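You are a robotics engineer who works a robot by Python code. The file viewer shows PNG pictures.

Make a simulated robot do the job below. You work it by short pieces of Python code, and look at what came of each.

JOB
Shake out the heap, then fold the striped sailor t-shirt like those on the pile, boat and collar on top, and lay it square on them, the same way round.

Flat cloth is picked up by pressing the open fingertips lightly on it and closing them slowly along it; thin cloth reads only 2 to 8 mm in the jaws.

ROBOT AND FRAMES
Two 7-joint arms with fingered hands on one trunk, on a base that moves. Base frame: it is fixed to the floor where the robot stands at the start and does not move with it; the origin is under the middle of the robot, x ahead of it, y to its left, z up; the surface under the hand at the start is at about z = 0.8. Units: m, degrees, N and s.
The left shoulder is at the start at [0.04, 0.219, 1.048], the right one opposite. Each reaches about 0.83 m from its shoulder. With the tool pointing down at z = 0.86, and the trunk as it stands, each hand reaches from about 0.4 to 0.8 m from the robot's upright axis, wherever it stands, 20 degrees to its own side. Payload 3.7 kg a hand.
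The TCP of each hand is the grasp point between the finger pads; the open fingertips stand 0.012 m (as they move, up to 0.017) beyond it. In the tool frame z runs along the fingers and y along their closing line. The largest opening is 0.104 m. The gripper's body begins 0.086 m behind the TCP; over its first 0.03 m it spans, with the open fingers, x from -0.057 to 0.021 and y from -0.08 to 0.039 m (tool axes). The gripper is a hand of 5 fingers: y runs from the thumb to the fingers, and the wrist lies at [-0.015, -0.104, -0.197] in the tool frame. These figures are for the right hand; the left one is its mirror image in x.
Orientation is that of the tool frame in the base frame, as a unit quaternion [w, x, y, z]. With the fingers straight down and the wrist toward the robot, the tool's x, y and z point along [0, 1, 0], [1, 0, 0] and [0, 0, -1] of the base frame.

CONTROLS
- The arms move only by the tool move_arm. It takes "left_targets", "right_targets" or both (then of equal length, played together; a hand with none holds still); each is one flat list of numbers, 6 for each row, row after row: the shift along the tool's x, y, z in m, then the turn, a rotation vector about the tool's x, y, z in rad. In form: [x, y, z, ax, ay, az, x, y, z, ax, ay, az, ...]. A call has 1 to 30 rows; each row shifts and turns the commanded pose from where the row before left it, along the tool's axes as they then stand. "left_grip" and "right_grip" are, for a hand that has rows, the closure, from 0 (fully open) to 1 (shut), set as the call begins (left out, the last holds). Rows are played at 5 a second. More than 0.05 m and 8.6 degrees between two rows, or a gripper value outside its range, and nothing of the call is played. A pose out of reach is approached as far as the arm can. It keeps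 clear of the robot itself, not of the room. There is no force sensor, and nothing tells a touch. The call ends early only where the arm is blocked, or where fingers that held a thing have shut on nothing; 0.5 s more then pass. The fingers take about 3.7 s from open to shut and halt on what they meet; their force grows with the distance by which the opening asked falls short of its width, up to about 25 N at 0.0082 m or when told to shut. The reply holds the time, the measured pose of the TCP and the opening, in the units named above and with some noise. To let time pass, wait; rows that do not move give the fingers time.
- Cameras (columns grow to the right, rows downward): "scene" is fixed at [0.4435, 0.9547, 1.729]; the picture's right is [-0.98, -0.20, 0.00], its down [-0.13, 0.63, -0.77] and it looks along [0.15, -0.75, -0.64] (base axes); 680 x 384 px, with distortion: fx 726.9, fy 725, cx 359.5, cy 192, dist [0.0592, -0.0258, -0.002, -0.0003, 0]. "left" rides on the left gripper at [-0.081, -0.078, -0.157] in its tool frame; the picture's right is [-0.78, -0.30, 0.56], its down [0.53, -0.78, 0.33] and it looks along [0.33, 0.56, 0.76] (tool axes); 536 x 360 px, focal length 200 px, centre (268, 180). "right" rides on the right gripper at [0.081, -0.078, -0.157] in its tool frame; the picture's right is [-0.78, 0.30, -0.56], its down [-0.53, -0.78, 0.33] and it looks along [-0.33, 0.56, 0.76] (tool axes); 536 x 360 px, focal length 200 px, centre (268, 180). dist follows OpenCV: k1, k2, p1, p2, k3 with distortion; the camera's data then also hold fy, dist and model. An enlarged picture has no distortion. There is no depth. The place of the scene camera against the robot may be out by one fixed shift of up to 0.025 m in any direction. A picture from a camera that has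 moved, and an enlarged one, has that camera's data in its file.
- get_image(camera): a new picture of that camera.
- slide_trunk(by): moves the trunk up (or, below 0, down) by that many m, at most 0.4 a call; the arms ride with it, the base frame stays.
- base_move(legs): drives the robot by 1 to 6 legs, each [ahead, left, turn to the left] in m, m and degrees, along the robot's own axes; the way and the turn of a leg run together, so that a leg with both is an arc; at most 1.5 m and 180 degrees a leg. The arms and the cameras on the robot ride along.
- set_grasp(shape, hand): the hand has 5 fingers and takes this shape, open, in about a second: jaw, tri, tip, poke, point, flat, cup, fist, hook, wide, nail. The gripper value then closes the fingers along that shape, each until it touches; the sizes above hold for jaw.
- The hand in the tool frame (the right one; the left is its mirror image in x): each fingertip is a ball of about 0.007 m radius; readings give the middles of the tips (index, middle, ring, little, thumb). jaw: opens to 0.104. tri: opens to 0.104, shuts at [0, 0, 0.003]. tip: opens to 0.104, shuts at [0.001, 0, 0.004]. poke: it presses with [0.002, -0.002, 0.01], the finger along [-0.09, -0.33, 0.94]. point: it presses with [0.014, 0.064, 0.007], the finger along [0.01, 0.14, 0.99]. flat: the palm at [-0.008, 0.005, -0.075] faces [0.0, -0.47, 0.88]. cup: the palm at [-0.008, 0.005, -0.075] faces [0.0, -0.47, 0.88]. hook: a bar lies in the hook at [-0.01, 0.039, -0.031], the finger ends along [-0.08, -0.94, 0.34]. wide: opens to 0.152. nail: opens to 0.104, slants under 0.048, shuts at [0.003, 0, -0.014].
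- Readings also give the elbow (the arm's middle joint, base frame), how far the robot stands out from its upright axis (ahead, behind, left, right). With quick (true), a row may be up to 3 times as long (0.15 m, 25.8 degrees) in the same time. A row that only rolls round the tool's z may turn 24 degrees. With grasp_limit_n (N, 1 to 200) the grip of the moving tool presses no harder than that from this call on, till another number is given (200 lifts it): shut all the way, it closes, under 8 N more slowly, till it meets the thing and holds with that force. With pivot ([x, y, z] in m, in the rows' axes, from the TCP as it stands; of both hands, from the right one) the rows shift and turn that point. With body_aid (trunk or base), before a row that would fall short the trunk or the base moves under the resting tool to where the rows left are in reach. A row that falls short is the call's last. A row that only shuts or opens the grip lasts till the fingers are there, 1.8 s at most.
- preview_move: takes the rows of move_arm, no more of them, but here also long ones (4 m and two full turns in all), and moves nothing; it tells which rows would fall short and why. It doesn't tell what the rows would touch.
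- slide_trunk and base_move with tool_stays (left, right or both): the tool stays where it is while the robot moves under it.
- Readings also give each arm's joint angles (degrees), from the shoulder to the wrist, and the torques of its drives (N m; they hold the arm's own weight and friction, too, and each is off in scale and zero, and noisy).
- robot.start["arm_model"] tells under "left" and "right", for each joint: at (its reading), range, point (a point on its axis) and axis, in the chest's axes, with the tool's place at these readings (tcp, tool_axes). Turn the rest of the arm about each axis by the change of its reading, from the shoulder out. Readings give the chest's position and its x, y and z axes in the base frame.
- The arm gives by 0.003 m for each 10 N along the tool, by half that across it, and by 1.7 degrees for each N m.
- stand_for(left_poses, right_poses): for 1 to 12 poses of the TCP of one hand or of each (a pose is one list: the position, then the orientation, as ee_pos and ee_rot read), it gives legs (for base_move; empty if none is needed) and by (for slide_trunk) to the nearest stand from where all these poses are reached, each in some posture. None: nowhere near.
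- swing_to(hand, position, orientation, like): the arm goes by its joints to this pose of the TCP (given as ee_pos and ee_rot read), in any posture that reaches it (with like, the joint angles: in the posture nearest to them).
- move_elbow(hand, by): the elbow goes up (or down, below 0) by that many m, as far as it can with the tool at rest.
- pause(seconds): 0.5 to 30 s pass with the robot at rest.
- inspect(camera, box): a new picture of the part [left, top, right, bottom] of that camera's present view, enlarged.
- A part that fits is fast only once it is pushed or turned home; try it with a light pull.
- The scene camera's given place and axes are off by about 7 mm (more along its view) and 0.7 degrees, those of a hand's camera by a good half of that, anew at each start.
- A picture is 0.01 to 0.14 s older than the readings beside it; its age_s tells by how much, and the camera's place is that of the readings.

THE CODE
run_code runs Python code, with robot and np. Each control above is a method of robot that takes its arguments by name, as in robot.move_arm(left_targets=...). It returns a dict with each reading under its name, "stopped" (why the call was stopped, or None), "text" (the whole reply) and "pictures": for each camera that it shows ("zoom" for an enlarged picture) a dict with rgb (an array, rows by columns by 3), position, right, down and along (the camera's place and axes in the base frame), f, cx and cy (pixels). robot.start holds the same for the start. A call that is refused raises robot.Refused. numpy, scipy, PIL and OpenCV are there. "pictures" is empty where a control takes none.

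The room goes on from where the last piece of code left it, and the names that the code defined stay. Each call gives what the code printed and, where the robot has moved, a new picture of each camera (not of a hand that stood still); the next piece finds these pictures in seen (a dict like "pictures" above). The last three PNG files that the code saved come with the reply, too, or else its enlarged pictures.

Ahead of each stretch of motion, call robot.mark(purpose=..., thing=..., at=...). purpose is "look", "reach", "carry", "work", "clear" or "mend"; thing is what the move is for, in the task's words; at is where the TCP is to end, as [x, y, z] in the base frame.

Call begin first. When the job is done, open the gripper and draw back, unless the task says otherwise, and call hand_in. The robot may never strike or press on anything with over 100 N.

Request:
begin()

```text
The code runs in /workdir/runs/start0.
clock: 0.0
left_ee_pos: [0.4617, 0.3661, 1.0307]
left_ee_rot: [0.003, 0.71, 0.705, 0.001]
left_width: 0.1036
left_shape: jaw
left_fingertips: [[-0.0064, 0.0572, 0.0025], [0.0113, 0.0594, 0.0038], [0.0281, 0.0599, -0.0004], [0.0433, 0.0569, -0.0198], [0.0001, -0.0588, 0.0013]]
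left_joint angles: [72.8, 64.7, -30.6, 106.6, 72.5, -102.6, 28.3]
left_joint torques: [10.61, 2.29, 4.81, -0.29, -0.24, 0.74, 0.17]
left_elbow: [0.183, 0.5021, 1.0221]
right_ee_pos: [0.465, -0.0717, 1.1182]
right_ee_rot: [0.001, 0.707, 0.708, 0.003]
right_width: 0.1036
right_shape: jaw
right_fingertips: [[0.0061, 0.058, 0.0031], [-0.011, 0.0583, 0.0045], [-0.0284, 0.0587, -0.0002], [-0.0431, 0.0571, -0.0192], [0.0001, -0.0593, 0.0022]]
right_joint angles: [117.2, 26.9, -73.2, 96.9, -97.6, 102.8, -112.1]
right_joint torques: [12.13, 0.0, 3.06, -3.42, -0.74, -0.31, -0.03]
right_elbow: [0.297, -0.3461, 1.1871]
trunk travel left (down, up): [-0.286, 0.186]
robot x, y, heading: [-0.003, 0.0032, -0.2]
stands out: [0.54, 0.4, 0.58, 0.41]
chest position: [0.0006, 0.0009, 1.0495]
chest axes: [[1.0, 0.0, -0.0007], [0.0, 1.0, -0.0006], [0.0007, 0.0006, 1.0]]
at 0 s; pictures: scene, right, left
```

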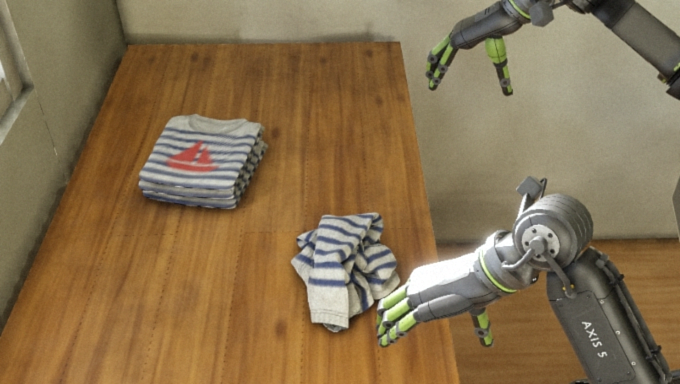

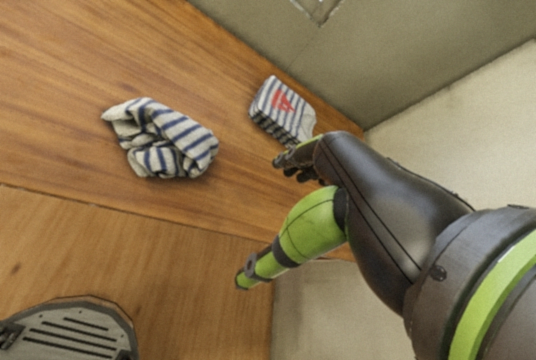

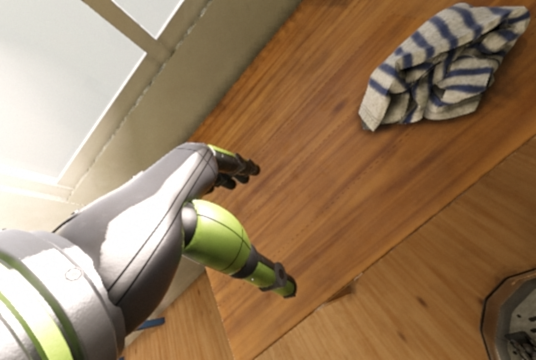

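```python
import json
print({k:(v if k not in('pictures','arm_model','text') else '...') for k,v in robot.start.items()})
print(json.dumps(robot.start['arm_model'],default=lambda o:o.tolist()))
for k,p in robot.start['pictures'].items():
    print(k,{a:b for a,b in p.items() if a!='rgb'})
z1=robot.inspect(camera='scene',box=[120,100,290,220])
z2=robot.inspect(camera='scene',box=[260,200,440,340])
print(z1['text']); print({a:b for a,b in z1['pictures']['zoom'].items() if a!='rgb'}, z1['pictures']['zoom']['rgb'].shape)
```

```text
{'stopped': None, 'text': '...', 'clock': 0.0, 'left_ee_pos': [0.4617, 0.3661, 1.0307], 'left_ee_rot': [0.003, 0.71, 0.705, 0.001], 'left_width': 0.1036, 'left_shape': 'jaw', 'left_fingertips': [[-0.0064, 0.0572, 0.0025], [0.0113, 0.0594, 0.0038], [0.0281, 0.0599, -0.0004], [0.0433, 0.0569, -0.0198], [0.0001, -0.0588, 0.0013]], 'left_joint angles': [72.8, 64.7, -30.6, 106.6, 72.5, -102.6, 28.3], 'left_joint torques': [10.61, 2.29, 4.81, -0.29, -0.24, 0.74, 0.17], 'left_elbow': [0.183, 0.5021, 1.0221], 'right_ee_pos': [0.465, -0.0717, 1.1182], 'right_ee_rot': [0.001, 0.707, 0.708, 0.003], 'right_width': 0.1036, 'right_shape': 'jaw', 'right_fingertips': [[0.0061, 0.058, 0.0031], [-0.011, 0.0583, 0.0045], [-0.0284, 0.0587, -0.0002], [-0.0431, 0.0571, -0.0192], [0.0001, -0.0593, 0.0022]], 'right_joint angles': [117.2, 26.9, -73.2, 96.9, -97.6, 102.8, -112.1], 'right_joint torques': [12.13, 0.0, 3.06, -3.42, -0.74, -0.31, -0.03], 'right_elbow': [0.297, -0.3461, 1.1871], 'trunk travel left (down, up)': [-0.286, 0.186], 'robot x, y, heading': [-0.003, 0.0032, -0.2], 'stands out': [0.54, 0.4, 0.58, 0.41], 'chest position': [0.0006, 0.0009, 1.0495], 'chest axes': [[1.0, 0.0, -0.0007], [0.0, 1.0, -0.0006], [0.0007, 0.0006, 1.0]], 'pictures': '...', 'arm_model':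 '...'}
{"left": {"at": [72.84, 64.73, -30.59, 106.56, 72.5, -102.56, 28.33], "range": [[-66.0, 170.0], [-23.0, 147.0], [-147.0, 147.0], [2.0, 144.0], [-164.0, 164.0], [-115.0, 115.0], [-172.0, 172.0]], "point": [[0.0393, 0.15, -0.0009], [0.0393, 0.2185, -0.0009], [0.0781, 0.3045, -0.0128], [0.1826, 0.501, -0.0268], [0.2457, 0.4734, 0.0397], [0.3548, 0.3805, 0.178], [0.3882, 0.3803, 0.1343]], "axis": [[0.0, -1.0, -0.0006], [0.2943, -0.0006, 0.9557], [-0.408, -0.9044, 0.1251], [0.5942, -0.3671, -0.7157], [-0.5481, 0.4664, -0.6943], [-0.3828, -0.8779, -0.2876], [-0.6067, 0.0041, 0.7949]], "slides": [false, false, false, false, false, false, false], "tcp": [0.4604, 0.3648, -0.0186], "tool_axes": [[0.0064, 1.0, -0.0003], [1.0, -0.0064, 0.0062], [0.0062, -0.0004, -1.0]]}, "right": {"at": [117.25, 26.91, -73.24, 96.91, -97.58, 102.8, -112.12], "range": [[-66.0, 170.0], [-23.0, 147.0], [-147.0, 147.0], [2.0, 144.0], [-164.0, 164.0], [-115.0, 115.0], [-172.0, 172.0]], "point": [[0.0393, -0.1513, -0.0011], [0.0393, -0.2198, -0.0012], [0.1147, -0.2629, 0.0377], [0.2957, -0.3464, 0.1375], [0.3266, -0.2688, 0.1845], [0.3576, -0.0892, 0.2647], [0.391, -0.089, 0.221]], "axis": [[0.0, -1.0, -0.0006], [0.4584, 0.0006, -0.8887], [0.7925, -0.4528, 0.4085], [-0.555, -0.2577, 0.791], [0.1557, 0.9018, 0.403], [-0.7369, 0.3778, -0.5606], [0.607, 0.0046, -0.7947]], "slides": [false, false, false, false, false, false, false], "tcp": [0.4633, -0.0732, 0.0683], "tool_axes": [[-0.0017, 1.0, 0.0045], [1.0, 0.0017, 0.0065], [0.0065, 0.0045, -1.0]]}}
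scene {'position': array([0.4435, 0.9547, 1.729 ]), 'right': array([-0.9796, -0.2007,  0.    ]), 'down': array([-0.1291,  0.6302, -0.7656]), 'along': array([ 0.1537, -0.75  , -0.6433]), 'f': 726.9, 'cx': 359.5, 'cy': 192.0, 'fy': 725.0, 'dist': array([ 0.0592, -0.0258, -0.002 , -0.0003,  0.    ]), 'model': 'radial', 'age_s': 0.037}
right {'position': array([0.386 , 0.0081, 1.2751]), 'right': array([ 0.2954, -0.7777,  0.555 ]), 'down': array([-0.774 , -0.5354, -0.3383]), 'along': array([ 0.5601, -0.3296, -0.7601]), 'f': 200.1, 'cx': 268.0, 'cy': 180.0, 'age_s': 0.03}
left {'position': array([0.3829, 0.2855, 1.1875]), 'right': array([-0.2981, -0.7747, -0.5577]), 'down': array([-0.7723,  0.5391, -0.336 ]), 'along': array([ 0.5609,  0.3304, -0.759 ]), 'f': 200.1, 'cx': 268.0, 'cy': 180.0, 'age_s': 0.035}
3.20 times; it has an f, cx and cy of its own
{'position': array([0.4435, 0.9547, 1.729 ]), 'right': array([-0.9796, -0.2007,  0.    ]), 'down': array([-0.1291,  0.6302, -0.7656]), 'along': array([ 0.1537, -0.75  , -0.6433]), 'f': 2329.6, 'cx': 832.5, 'cy': 294.8, 'age_s': 0.037} (385, 680, 3)
at 0 s; pictures: 002_zoom.png, 003_zoom.png
```

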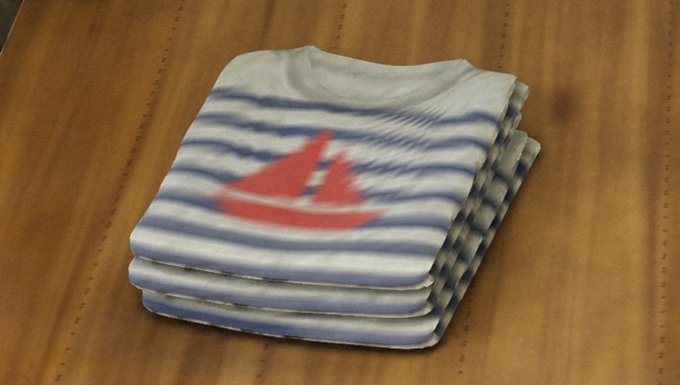

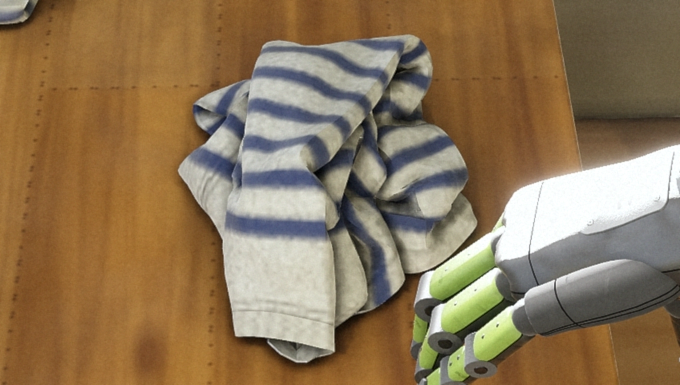

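```python
import cv2, numpy as np
from PIL import Image
from scipy.spatial.transform import Rotation as Rot, Slerp
def proj(c,P):
    P=np.atleast_2d(np.asarray(P,float)); d=P-np.asarray(c['position'])
    z=d@np.asarray(c['along']); x=d@np.asarray(c['right'])/z; y=d@np.asarray(c['down'])/z
    if c.get('dist') is not None:
        k1,k2,p1,p2,k3=c['dist']; r2=x*x+y*y; s=1+k1*r2+k2*r2*r2+k3*r2**3
        x,y=x*s+2*p1*x*y+p2*(r2+2*x*x), y*s+p1*(r2+2*y*y)+2*p2*x*y
    uv=np.stack([c['f']*x+c['cx'],c.get('fy',c['f'])*y+c['cy']],1)
    uv[z<=0.01]=-1e4
    return uv
def ray(c,uv):
    u,v=uv
    if c.get('dist') is not None:
        K=np.array([[c['f'],0,c['cx']],[0,c.get('fy',c['f']),c['cy']],[0,0,1.]])
        x,y=cv2.undistortPoints(np.array([[[u,v]]],float),K,np.asarray(c['dist'],float))[0,0]
    else: x=(u-c['cx'])/c['f']; y=(v-c['cy'])/c['f']
    d=np.asarray(c['along'])+x*np.asarray(c['right'])+y*np.asarray(c['down'])
    return np.asarray(c['position']),d/np.linalg.norm(d)
def onz(c,uv,z):
    o,d=ray(c,uv); return o+d*(z-o[2])/d[2]
def tri(*obs):
    A=np.zeros((3,3));b=np.zeros(3);R=[]
    for c,uv in obs:
        o,d=ray(c,uv);M=np.eye(3)-np.outer(d,d);A+=M;b+=M@o;R.append((o,M))
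    p=np.linalg.solve(A,b); return p,[round(float(np.linalg.norm(M@(p-o))),4) for o,M in R]
def ortho(c,z,xr,yr,res=0.001,grid=0.05,name=None):
    # picture up = +x, picture left = +y
    xs=np.arange(xr[1],xr[0],-res); ys=np.arange(yr[1],yr[0],-res)
    X,Y=np.meshgrid(xs,ys,indexing='ij')
    uv=proj(c,np.stack([X.ravel(),Y.ravel(),np.full(X.size,z)],1)).astype(np.float32)
    im=cv2.remap(np.ascontiguousarray(c['rgb']),uv[:,0].reshape(X.shape),uv[:,1].reshape(X.shape),cv2.INTER_CUBIC)
    if grid:
        ov=im.copy()
        for x in np.arange(np.ceil(xr[0]/grid)*grid,xr[1],grid):
            r=int(round((xr[1]-x)/res)); cv2.line(ov,(0,r),(im.shape[1],r),(0,255,255),1)
        for y in np.arange(np.ceil(yr[0]/grid)*grid,yr[1],grid):
            q=int(round((yr[1]-y)/res)); cv2.line(ov,(q,0),(q,im.shape[0]),(0,255,255),1)
        im=cv2.addWeighted(ov,0.3,im,0.7,0)
        for x in np.arange(np.ceil(xr[0]/grid)*grid,xr[1],grid):
            r=int(round((xr[1]-x)/res)); cv2.putText(im,'%.2f'%x,(2,r-2),0,0.4,(255,255,255),1)
        for y in np.arange(np.ceil(yr[0]/grid)*grid,yr[1],grid):
            q=int(round((yr[1]-y)/res)); cv2.putText(im,'%.2f'%y,(q-14,12),0,0.35,(255,255,255),1)
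    if name: Image.fromarray(im).save(name)
    return im
S0=robot.start['pictures']
ortho(S0['scene'],0.8,(0.3,1.25),(-0.75,0.5),0.00125,0.1,'o_s.png')
ortho(S0['right'],0.8,(0.3,1.25),(-0.75,0.8),0.0016,0.1,'o_r.png')
ortho(S0['left'],0.8,(0.3,1.25),(-0.4,1.1),0.0016,0.1,'o_l.png')
```

```text
at 0 s; pictures: o_s.png, o_r.png, o_l.png
```

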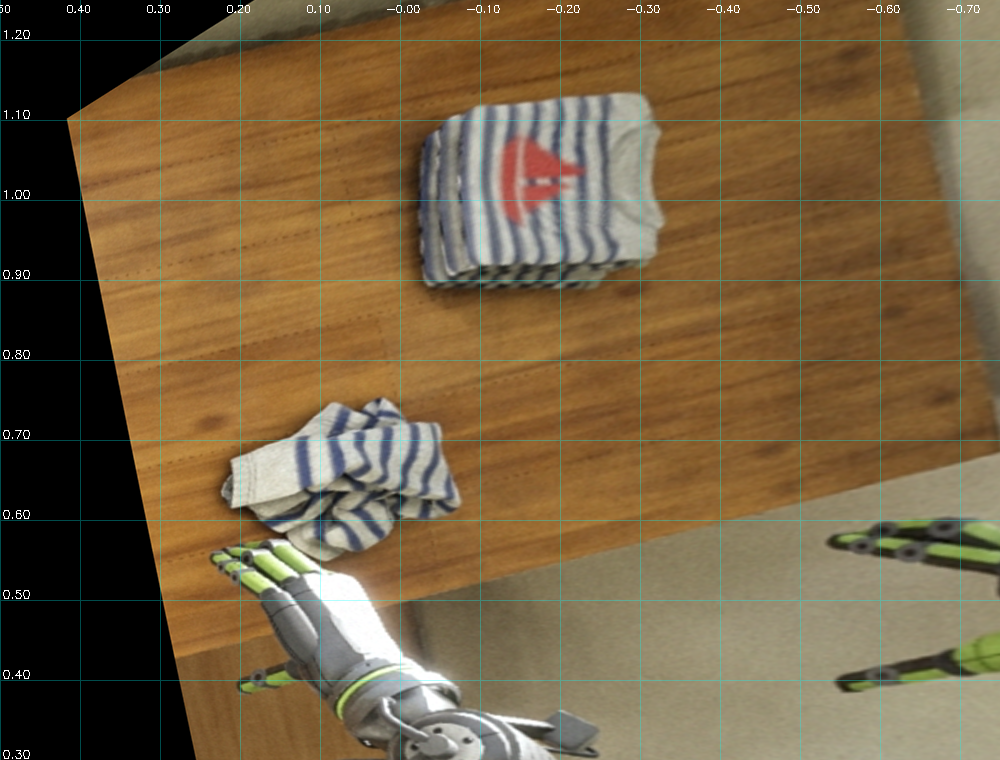

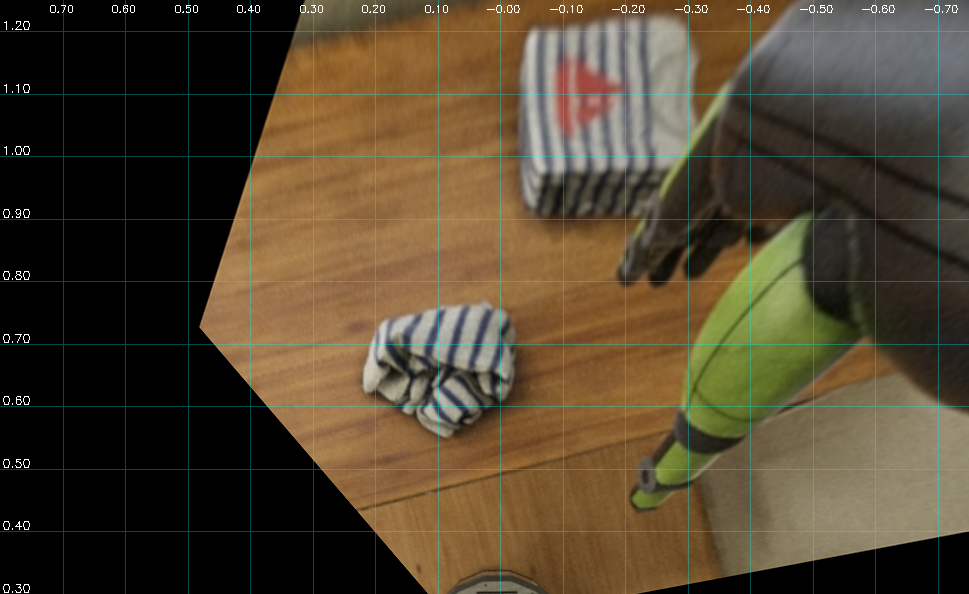

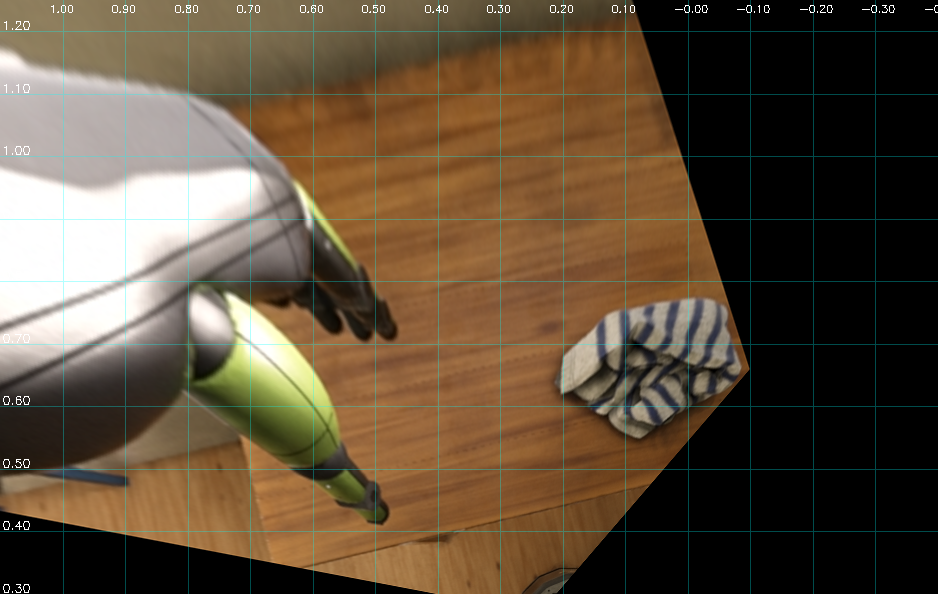

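```python
zr=robot.inspect(camera='right',box=[95,85,230,190])['pictures']['zoom']
zl=robot.inspect(camera='left',box=[350,0,536,140])['pictures']['zoom']
zrp=robot.inspect(camera='right',box=[230,65,335,160])['pictures']['zoom']
```

```text
at 0 s; pictures: 004_zoom.png, 005_zoom.png, 006_zoom.png
```

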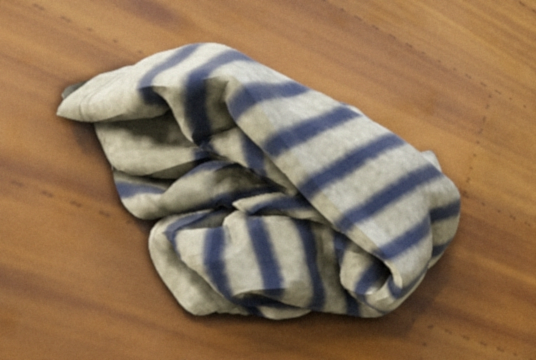

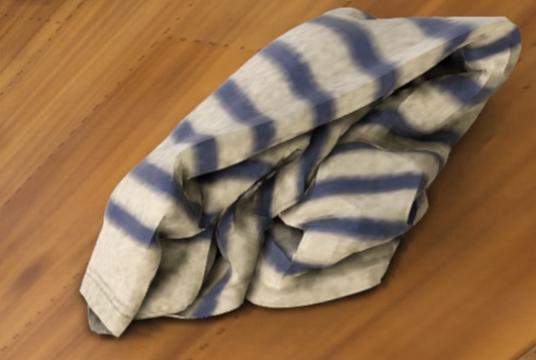

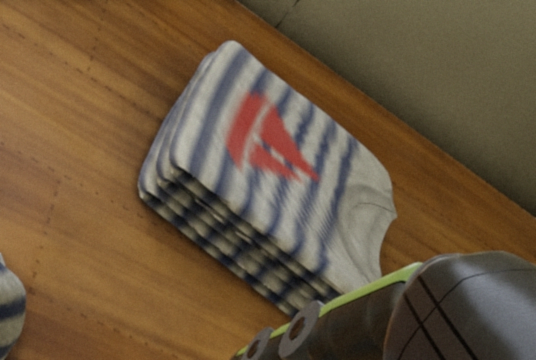

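```python
zs=z1['pictures']['zoom']; zh=z2['pictures']['zoom']
print('pile corner far-left',tri((zs,(131,238)),(zrp,(231,41))))
print('pile corner near-left',tri((zs,(432,280)),(zrp,(171,158))))
print('bottom near-left',tri((zs,(438,345)),(zrp,(139,195))))
print('mast',tri((zs,(330,130)),(zrp,(317,180))))
print('collar far',tri((zs,(311,46)),(zrp,(397,215))))
print('cuff', tri((zh,(333,350)),(zl,(120,336)),(zr,(57,111))))
print('cuff2', tri((zh,(235,335)),(zl,(81,290))))
print('hem corner', tri((zh,(476,222)),(zl,(381,283)),(zr,(195,314))))
a=robot.inspect(camera='scene',box=[285,205,405,275])
b=robot.inspect(camera='scene',box=[285,268,405,338])
c=robot.inspect(camera='scene',box=[190,125,290,215])
```

```text
pile corner far-left (array([ 1.08137352, -0.03851583,  0.85784818]), [0.0076, 0.0076])
pile corner near-left (array([ 0.89532605, -0.04416619,  0.85317066]), [0.0096, 0.0096])
bottom near-left (array([ 0.89749857, -0.04423686,  0.79949956]), [0.0082, 0.0082])
mast (array([ 1.00693735, -0.17327189,  0.85474472]), [0.009, 0.009])
collar far (array([ 1.05953544, -0.27316595,  0.8493331 ]), [0.0112, 0.0112])
cuff (array([0.61648229, 0.20873207, 0.8052345 ]), [0.0053, 0.0072, 0.0044])
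cuff2 (array([0.68156714, 0.19844795, 0.78892546]), [0.0044, 0.0044])
hem corner (array([0.55087627, 0.08045467, 0.7952838 ]), [0.0057, 0.0071, 0.0033])
at 0 s; pictures: 007_zoom.png, 008_zoom.png, 009_zoom.png
```

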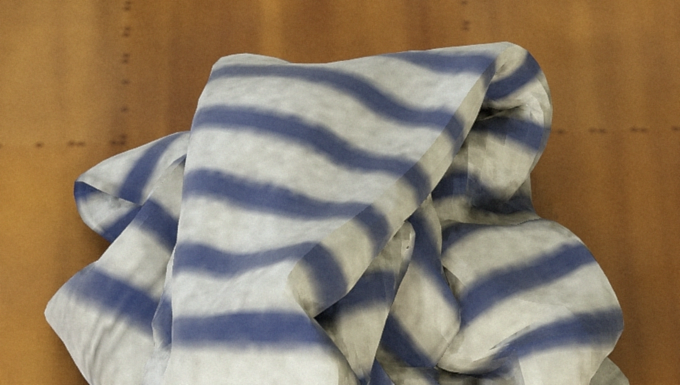

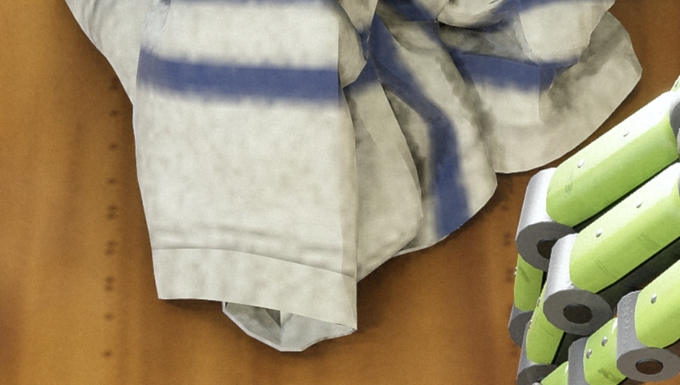

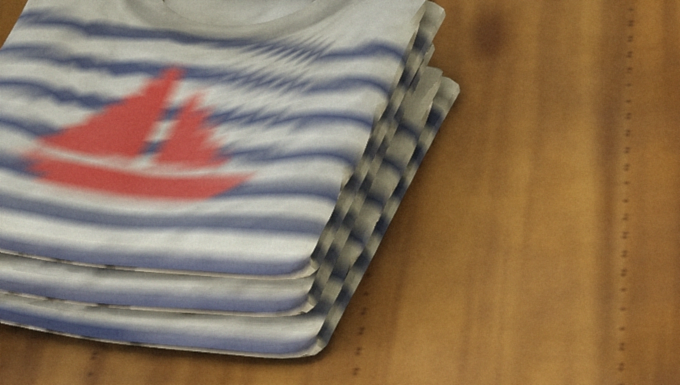

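```python
def Rq(q): return Rot.from_quat([q[1],q[2],q[3],q[0]])
def qR(R):
    q=R.as_quat(); return [float(q[3]),float(q[0]),float(q[1]),float(q[2])]
def tips(r,h): return np.array(r[h+'_ee_pos'])+Rq(r[h+'_ee_rot']).apply(np.array(r[h+'_fingertips']))
def draw(c,P,name=None,rad=None,col=(255,0,255),im=None):
    im=np.ascontiguousarray(c['rgb']).copy() if im is None else im
    P=np.atleast_2d(P)
    for p,uv in zip(P,proj(c,P)):
        z=(p-c['position'])@c['along']
        rr=3 if rad is None else max(2,int(round(rad*c['f']/z)))
        cv2.circle(im,(int(round(uv[0])),int(round(uv[1]))),rr,col,1,cv2.LINE_AA)
    if name: Image.fromarray(im).save(name)
    return im
cr=robot.inspect(camera='scene',box=[410,30,530,105])['pictures']['zoom']
cl=robot.inspect(camera='scene',box=[370,285,505,360])['pictures']['zoom']
draw(cr,tips(robot.start,'right'),'a.png',0.007)
draw(cl,tips(robot.start,'left'),'b.png',0.007)
i1=draw(S0['right'],tips(robot.start,'right'),None,0.007); i2=draw(S0['left'],tips(robot.start,'left'),None,0.007)
Image.fromarray(np.hstack([cv2.resize(i1[130:310,210:350],None,fx=3,fy=3,interpolation=cv2.INTER_CUBIC),cv2.resize(i2[130:310,186:326],None,fx=3,fy=3,interpolation=cv2.INTER_CUBIC)])).save('c.png')
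print(proj(cr,tips(robot.start,'right')),proj(cl,tips(robot.start,'left')))
```

```text
[[178.78518247 246.06455432]
 [183.85816773 222.3024774 ]
 [190.08419502 181.92050072]
 [204.98181322 107.4569987 ]
 [557.74139727 274.96144843]] [[131.62979395 143.98190878]
 [110.22167446 200.77523484]
 [ 96.55266707 242.83579798]
 [100.26324928 242.49172698]
 [601.69267613 239.89770792]]
at 0 s; pictures: a.png, b.png, c.png
```

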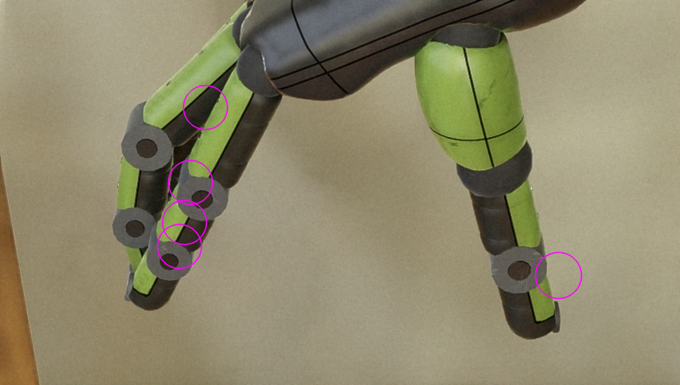

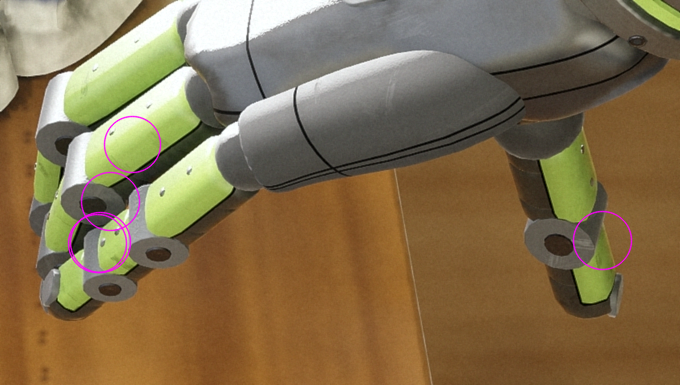

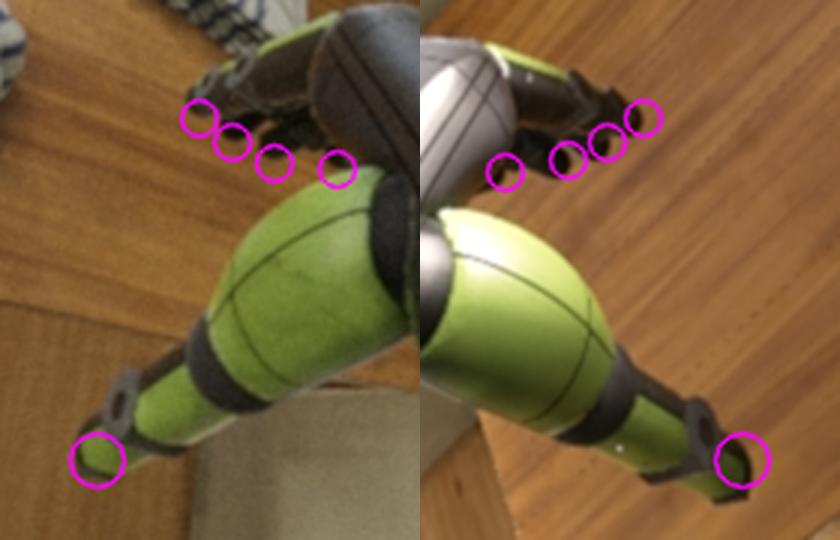

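```python
SZ={'scene':(680,384),'left':(536,360),'right':(536,360)}
def hires(cam,n=3,box=None):
    W,H=SZ[cam]; box=box or [0,0,W,H]
    T=[]
    w=(box[2]-box[0])/n; h=(box[3]-box[1])/n
    for i in range(n):
        for j in range(n):
            b=[max(0,int(box[0]+i*w-3)),max(0,int(box[1]+j*h-3)),min(W,int(box[0]+(i+1)*w+3)),min(H,int(box[1]+(j+1)*h+3))]
            T.append(robot.inspect(camera=cam,box=b)['pictures']['zoom'])
    f=float(np.median([t['f'] for t in T]))
    x0=min(-t['cx']/t['f'] for t in T); x1=max((t['rgb'].shape[1]-t['cx'])/t['f'] for t in T)
    y0=min(-t['cy']/t['f'] for t in T); y1=max((t['rgb'].shape[0]-t['cy'])/t['f'] for t in T)
    Wd,Hd=int((x1-x0)*f),int((y1-y0)*f); cx,cy=-x0*f,-y0*f
    acc=np.zeros((Hd,Wd,3),np.float32); wt=np.zeros((Hd,Wd),np.float32)
    for t in T:
        s=f/t['f']; M=np.array([[s,0,cx-s*t['cx']],[0,s,cy-s*t['cy']]])
        hh,ww=t['rgb'].shape[:2]
        m=np.minimum.outer(np.minimum(np.arange(hh),np.arange(hh)[::-1]),np.minimum(np.arange(ww),np.arange(ww)[::-1])).astype(np.float32)**2
        mw=cv2.warpAffine(m,M,(Wd,Hd)); acc+=cv2.warpAffine(t['rgb'].astype(np.float32),M,(Wd,Hd),flags=cv2.INTER_CUBIC,borderMode=cv2.BORDER_REPLICATE)*mw[...,None]; wt+=mw
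    c={k:T[0][k] for k in('position','right','down','along')}
    c.update(f=f,cx=cx,cy=cy,rgb=np.clip(acc/np.maximum(wt,1e-6)[...,None],0,255).astype(np.uint8),cam=cam)
    return c
import time; t=time.time()
H0={k:hires(k,3) for k in SZ}
print(time.time()-t,{k:(v['rgb'].shape,v['f']) for k,v in H0.items()})
for k in SZ: ortho(H0[k],0.8,(0.4,1.2),(-0.4,0.45),0.001,0,'h_%s.png'%k)
```

```text
8.081033706665039 {'scene': ((1124, 1990, 3), 2127.3), 'left': ((1043, 1552, 3), 579.7), 'right': ((1043, 1552, 3), 579.7)}
at 0 s; pictures: h_scene.png, h_left.png, h_right.png
```

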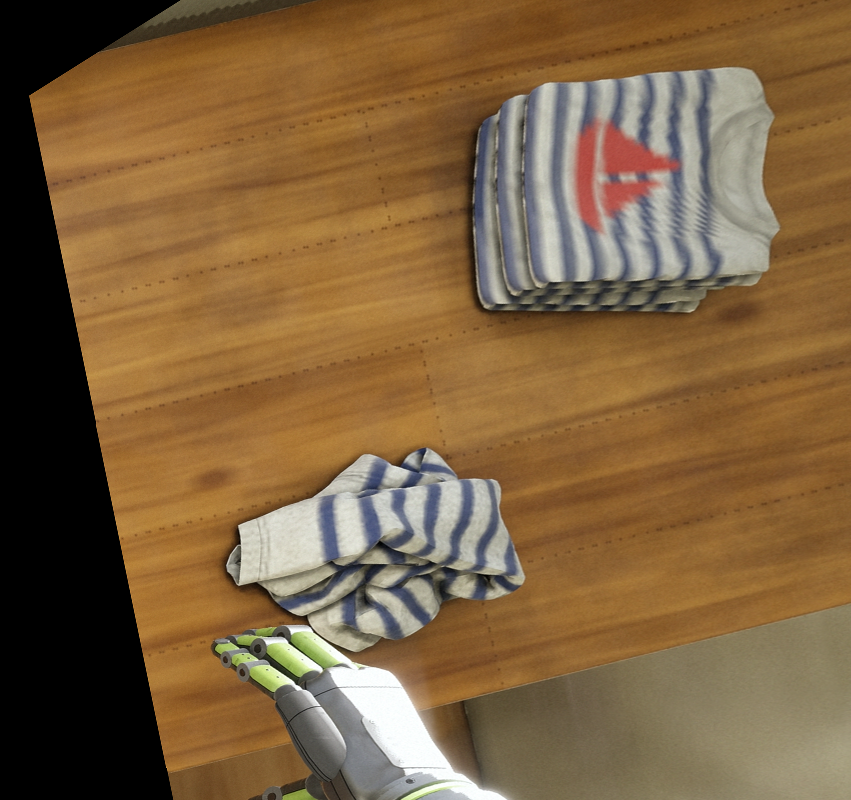

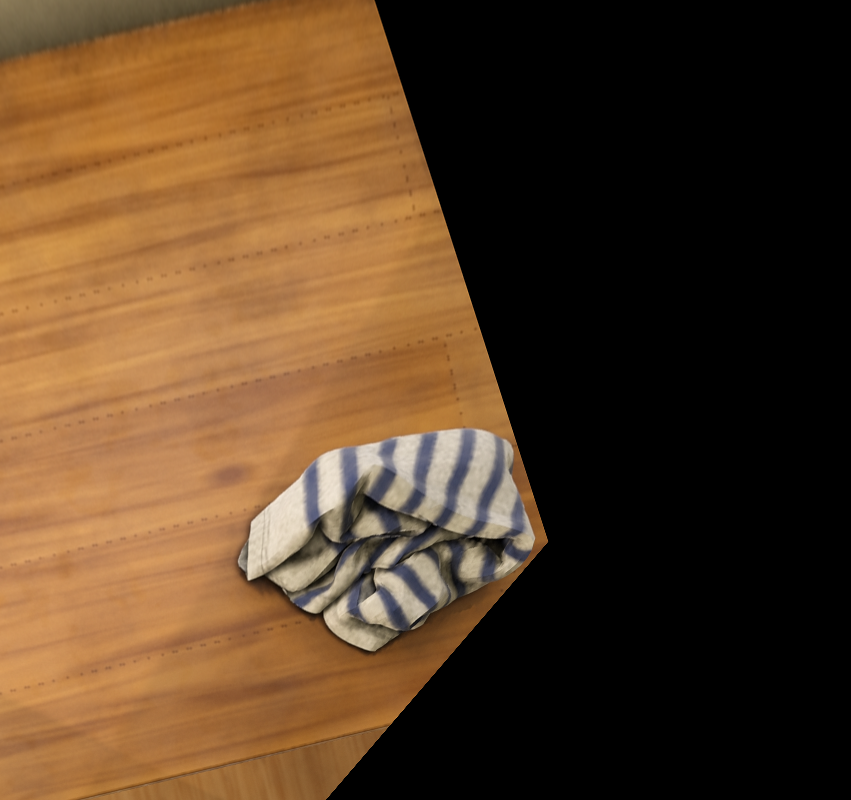

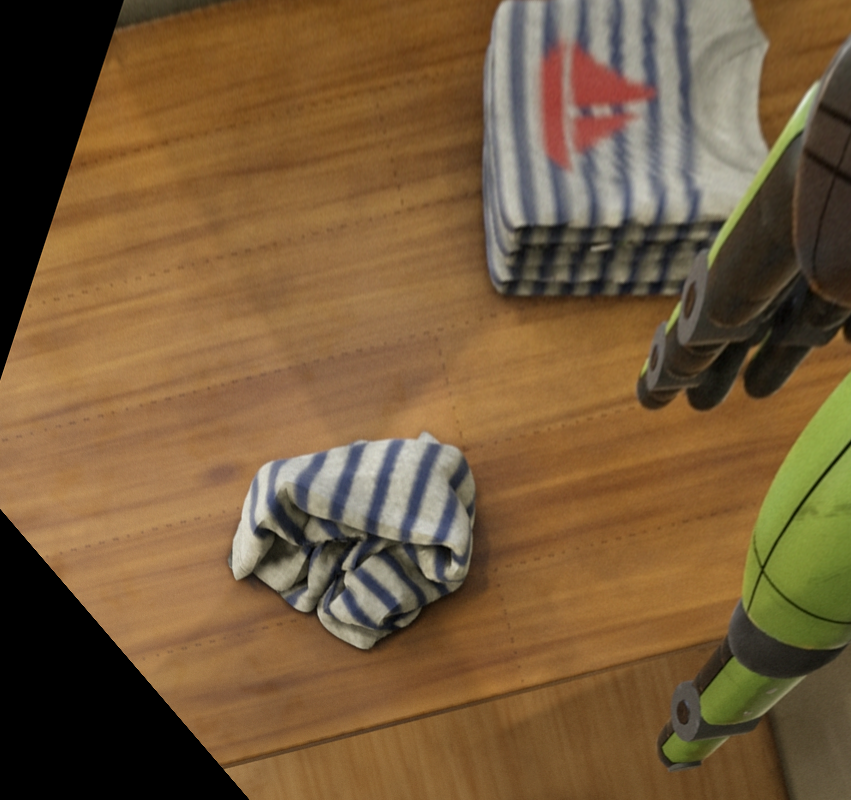

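```python
fr=robot.inspect(camera='right',box=[190,140,370,300])['pictures']['zoom']
fl=robot.inspect(camera='left',box=[166,145,346,305])['pictures']['zoom']
draw(fr,tips(robot.start,'right'),'a.png',0.007)
draw(fl,tips(robot.start,'left'),'b.png',0.007)
print(proj(fr,tips(robot.start,'right')),proj(fl,tips(robot.start,'left')))
```

```text
[[259.44519151  64.44366997]
 [283.61105092  83.64371461]
 [314.72357824  98.16728558]
 [361.96114053 104.24292302]
 [182.43834529 321.14966518]] [[276.59819248  54.75895557]
 [250.47838408  71.66245629]
 [220.91789708  85.71692236]
 [172.84079391  94.33713551]
 [350.62620445 310.64042665]]
at 0 s; pictures: a.png, b.png
```

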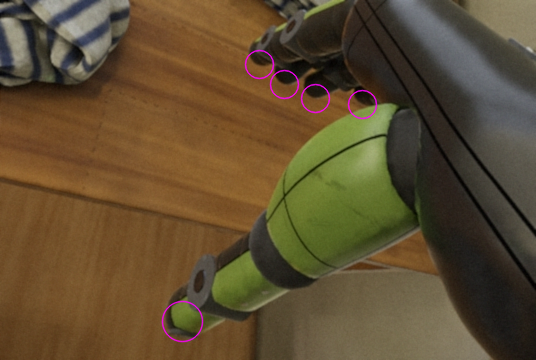

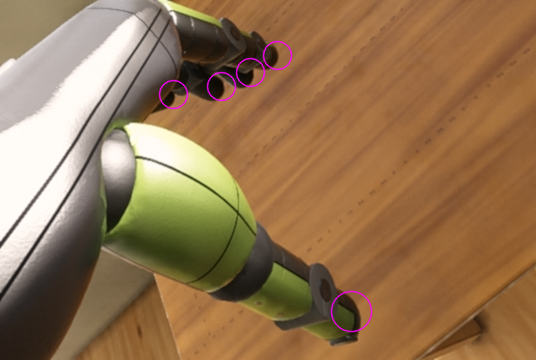

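```python
from scipy.optimize import least_squares
CAL={'scene':np.zeros(6),'left':np.zeros(6),'right':np.zeros(6)}; ZT=0.8
def adj(c,d):
    A=np.stack([c['right'],c['down'],c['along']],1); U,_,Vt=np.linalg.svd(A); A=U@Vt
    B=A@Rot.from_rotvec(d[3:]).as_matrix()
    o=dict(c); o.update(position=np.asarray(c['position'])+A@d[:3],right=B[:,0],down=B[:,1],along=B[:,2]); return o
def fix(c,cam=None): return adj(c,CAL[cam or c['cam']])
def onzN(c,uv,z):
    uv=np.atleast_2d(uv); d=c['along']+np.outer((uv[:,0]-c['cx'])/c['f'],c['right'])+np.outer((uv[:,1]-c['cy'])/c['f'],c['down'])
    return c['position']+d*((z-c['position'][2])/d[:,2])[:,None]
def woodmask(im):
    hsv=cv2.cvtColor(cv2.GaussianBlur(im,(0,0),1.5),cv2.COLOR_RGB2HSV)
    return (hsv[...,0]>7)&(hsv[...,0]<23)&(hsv[...,1]>105)&(hsv[...,2]>60)
AX=np.array([0.972,0.236,0]); LX=np.array([-0.236,0.972,0])
def match(c1,c2,xr=(0.4,1.2),yr=(-0.6,0.6),P=36,S=26,thr=0.55):
    f1,f2=fix(c1),fix(c2); res=0.001
    a=ortho(f1,ZT,xr,yr,res,0); b=ortho(f2,ZT,xr,yr,res,0)
    ma,mb=woodmask(a),woodmask(b)
    def hp(im):
        g=np.log(cv2.cvtColor(im,cv2.COLOR_RGB2GRAY).astype(np.float32)+5); g=cv2.GaussianBlur(g,(0,0),1.2)
        # derivative along the grain plus a little of the plain high-pass
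        gx=cv2.Sobel(g,cv2.CV_32F,1,0)/8; gy=cv2.Sobel(g,cv2.CV_32F,0,1)/8
        return (gx*0.972-gy*0.236)*4+0.5*(g-cv2.GaussianBlur(g,(0,0),5))
    A,B=hp(a),hp(b); out=[]
    for r in range(P+S,a.shape[0]-P-S,30):
        for q in range(P+S,a.shape[1]-P-S,30):
            p=np.array([xr[1]-r*res,yr[1]-q*res,ZT])
            if not(0.53<p@AX<1.15) or p@LX>0.5: continue
            if ma[r-P-4:r+P+4,q-P-4:q+P+4].mean()<0.999 or mb[r-P-12:r+P+12,q-P-12:q+P+12].mean()<0.99: continue
            m=cv2.matchTemplate(B[r-P-S:r+P+S,q-P-S:q+P+S],A[r-P:r+P,q-P:q+P],cv2.TM_CCOEFF_NORMED)
            _,mx,_,(j,i)=cv2.minMaxLoc(m)
            if mx<thr or min(i,j)<1 or max(i,j)>2*S-1: continue
            di=0.5*(m[i-1,j]-m[i+1,j])/(m[i-1,j]-2*m[i,j]+m[i+1,j]); dj=0.5*(m[i,j-1]-m[i,j+1])/(m[i,j-1]-2*m[i,j]+m[i,j+1])
            p2=p-np.array([(i+di-S)*res,(j+dj-S)*res,0])
            out.append(np.r_[proj(f1,p)[0],proj(f2,p2)[0]])
    return np.array(out)
def lite(c): return {k:v for k,v in c.items() if k!='rgb'}
PAIRS=[]; TIPS=[]
H0['left']['shot']='L0'; H0['right']['shot']='R0'
tr,tl=tips(robot.start,'right'),tips(robot.start,'left')
TIPS+=[(dict(lite(cr),cam='scene'),tr[0],(151,288),'R0'),(dict(lite(cr),cam='scene'),tr[4],(531,315),'R0'),
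       (dict(lite(cl),cam='scene'),tl[3],(72,293),'L0'),(dict(lite(cl),cam='scene'),tl[4],(585,290),'L0'),
       (dict(lite(fr),cam='right'),tr[0],(262,52),None),(dict(lite(fr),cam='right'),tr[1],(284,70),None),(dict(lite(fr),cam='right'),tr[2],(316,83),None),(dict(lite(fr),cam='right'),tr[4],(185,314),None),
       (dict(lite(fl),cam='left'),tl[0],(265,55),None),(dict(lite(fl),cam='left'),tl[1],(240,73),None),(dict(lite(fl),cam='left'),tl[2],(210,87),None),(dict(lite(fl),cam='left'),tl[4],(339,318),None)]
ZOBS=[]
def solve():
    global ZT
    shots=sorted({c.get('shot') for a,b,m in PAIRS for c in(a,b)}-{None}|{t[3] for t in TIPS}-{None})
    def un(x): return {'scene':x[:6],'left':x[6:12],'right':x[12:18]},x[18],{s:x[19+6*i:25+6*i] for i,s in enumerate(shots)}
    def cam(c,C,Sh):
        o=adj(c,C[c['cam']])
        if c.get('shot'):
            s=Sh[c['shot']]; R=Rot.from_rotvec(s[3:]); o['position']=o['position']+s[:3]
            for k in('right','down','along'): o[k]=R.apply(o[k])
        return o
    def f(x,show=False):
        C,z,Sh=un(x); r=[]
        for a,b,m in PAIRS:
            e=(onzN(cam(a,C,Sh),m[:,:2],z)-onzN(cam(b,C,Sh),m[:,2:],z))[:,:2]
            if show: print(a['cam'],b.get('shot'),len(m),np.median(np.abs(e),0).round(4))
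            e=e/0.001; e=e/np.sqrt(np.sqrt(1+(e**2).sum(1,keepdims=True)*1.0))**1.5
            r.append(e.ravel()*min(1,np.sqrt(30/len(m))))
        for c,p,uv,s in TIPS:
            cc=adj(c,C[c['cam']]); pp=p+(Sh[s][:3] if s else 0)
            e=(proj(cc,pp)[0]-uv)/cc['f']*((pp-cc['position'])@cc['along']); r.append(e/0.0012)
        for k,sp,sr in(('scene',0.013,0.009),('left',0.003,0.006),('right',0.003,0.006)): r+=[C[k][:3]/sp,C[k][3:]/sr]
        for s in Sh.values(): r+=[s[:3]/0.002,s[3:]/0.004]
        r.append([(z-0.8)/0.02]); r.append([(z-q)/0.002 for q in ZOBS])
        return np.concatenate(r)
    x0=np.r_[CAL['scene'],CAL['left'],CAL['right'],ZT,np.zeros(6*len(shots))]
    s=least_squares(f,x0,x_scale=0.003); f(s.x,True)
    C,ZT,Sh=un(s.x); CAL.update({k:v.copy() for k,v in C.items()})
    cov=np.linalg.inv(s.jac.T@s.jac)
    print({k:v.round(4) for k,v in CAL.items()},'ZT',round(ZT,4),'+-',round(cov[18,18]**.5,4),{k:v.round(4) for k,v in Sh.items()})
for it in range(2):
    PAIRS=[(lite(H0[a]),lite(H0[b]),match(H0[a],H0[b],S=26 if it==0 else 10,thr=0.45)) for a,b in(('scene','left'),('scene','right'),('left','right'))]
    PAIRS=[p for p in PAIRS if len(p[2])>3]
    solve()
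```

```text
scene L0 110 [0.0003 0.0002]
scene R0 142 [0.0003 0.0002]
left R0 141 [0.0001 0.0002]
{'scene': array([0.004 , 0.0007, 0.0085, 0.0124, 0.0038, 0.0014]), 'left': array([ 0.0038, -0.0018,  0.0016, -0.0039,  0.005 , -0.0012]), 'right': array([-0.0009,  0.004 ,  0.0039, -0.0093,  0.0013,  0.0046])} ZT 0.8032 +- 0.0025 {'L0': array([-0.0005, -0.0002,  0.0004, -0.0006,  0.0008,  0.0008]), 'R0': array([ 0.0005,  0.0004, -0.0003,  0.0007,  0.0021, -0.0016])}
code8:30: RuntimeWarning: Mean of empty slice.
  if ma[r-P-4:r+P+4,q-P-4:q+P+4].mean()<0.999 or mb[r-P-12:r+P+12,q-P-12:q+P+12].mean()<0.99: continue
numpy/_core/_methods.py:144: RuntimeWarning: invalid value encountered in scalar divide
  ret = ret.dtype.type(ret / rcount)
scene L0 104 [0.0001 0.0001]
scene R0 146 [0.0001 0.0001]
left R0 128 [0.0001 0.0001]
{'scene': array([0.0041, 0.0007, 0.0082, 0.0124, 0.0038, 0.0013]), 'left': array([ 0.0037, -0.0019,  0.0015, -0.0045,  0.0055, -0.0012]), 'right': array([-0.0009,  0.004 ,  0.004 , -0.0094,  0.0013,  0.0046])} ZT 0.8028 +- 0.0025 {'L0': array([-0.0005, -0.0002,  0.0004, -0.0007,  0.0008,  0.0007]), 'R0': array([ 0.0005,  0.0003, -0.0003,  0.0007,  0.0021, -0.0016])}
at 0 s; pictures: none, as the robot has not moved
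```

```python
import warnings; warnings.filterwarnings('ignore')
Fs=lambda c:fix(c,'scene'); Fl=lambda c:fix(c,'left'); Fr=lambda c:fix(c,'right')
np.set_printoptions(precision=4,suppress=True,linewidth=150)
print('pile corner far-left',tri((Fs(zs),(131,238)),(Fr(zrp),(231,41))))
print('pile corner near-left',tri((Fs(zs),(432,280)),(Fr(zrp),(171,158))))
print('bottom near-left',tri((Fs(zs),(438,345)),(Fr(zrp),(139,195))))
print('mast',tri((Fs(zs),(330,130)),(Fr(zrp),(317,180))))
print('collar far',tri((Fs(zs),(311,46)),(Fr(zrp),(397,215))))
print('cuff', tri((Fs(zh),(333,350)),(Fl(zl),(120,336)),(Fr(zr),(57,111))))
print('cuff2', tri((Fs(zh),(235,335)),(Fl(zl),(81,290))))
print('stripe1 near', tri((Fs(zh),(327,237)),(Fl(zl),(150,245))))
print('stripe1 far', tri((Fs(zh),(226,226)),(Fl(zl),(106,213))))
print('kink', tri((Fs(zh),(306,141)),(Fl(zl),(177,146)),(Fr(zr),(232,76))))
print('hem corner', tri((Fs(zh),(476,222)),(Fl(zl),(381,283)),(Fr(zr),(195,314))))
a=ortho(fix(H0['scene']),0.857,(0.85,1.13),(-0.32,0.02),0.0006,0.05)
b=ortho(fix(H0['right']),0.857,(0.85,1.13),(-0.32,0.02),0.0006,0.05)
Image.fromarray(np.hstack([a,b])).save('a.png')
ortho(fix(H0['scene']),ZT,(0.4,1.3),(-0.75,0.45),0.0012,0.1,'b.png');
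```

```text
pile corner far-left (array([ 1.0697, -0.0506,  0.8626]), [0.0003, 0.0003])
pile corner near-left (array([ 0.8829, -0.0536,  0.8611]), [0.0026, 0.0026])
bottom near-left (array([ 0.8844, -0.0535,  0.809 ]), [0.0014, 0.0014])
mast (array([ 0.9942, -0.1825,  0.8616]), [0.0003, 0.0003])
collar far (array([ 1.0471, -0.2828,  0.8556]), [0.0015, 0.0015])
cuff (array([0.6093, 0.2003, 0.8137]), [0.0003, 0.0014, 0.0014])
cuff2 (array([0.6698, 0.1955, 0.8063]), [0.0006, 0.0006])
stripe1 near (array([0.6205, 0.1629, 0.8679]), [0.0001, 0.0001])
stripe1 far (array([0.6819, 0.1575, 0.8538]), [0.0036, 0.0036])
kink (array([0.6419, 0.1249, 0.9031]), [0.0018, 0.0032, 0.0022])
hem corner (array([0.5442, 0.0754, 0.8064]), [0.0002, 0.0004, 0.0006])
at 0 s; pictures: a.png, b.png
```

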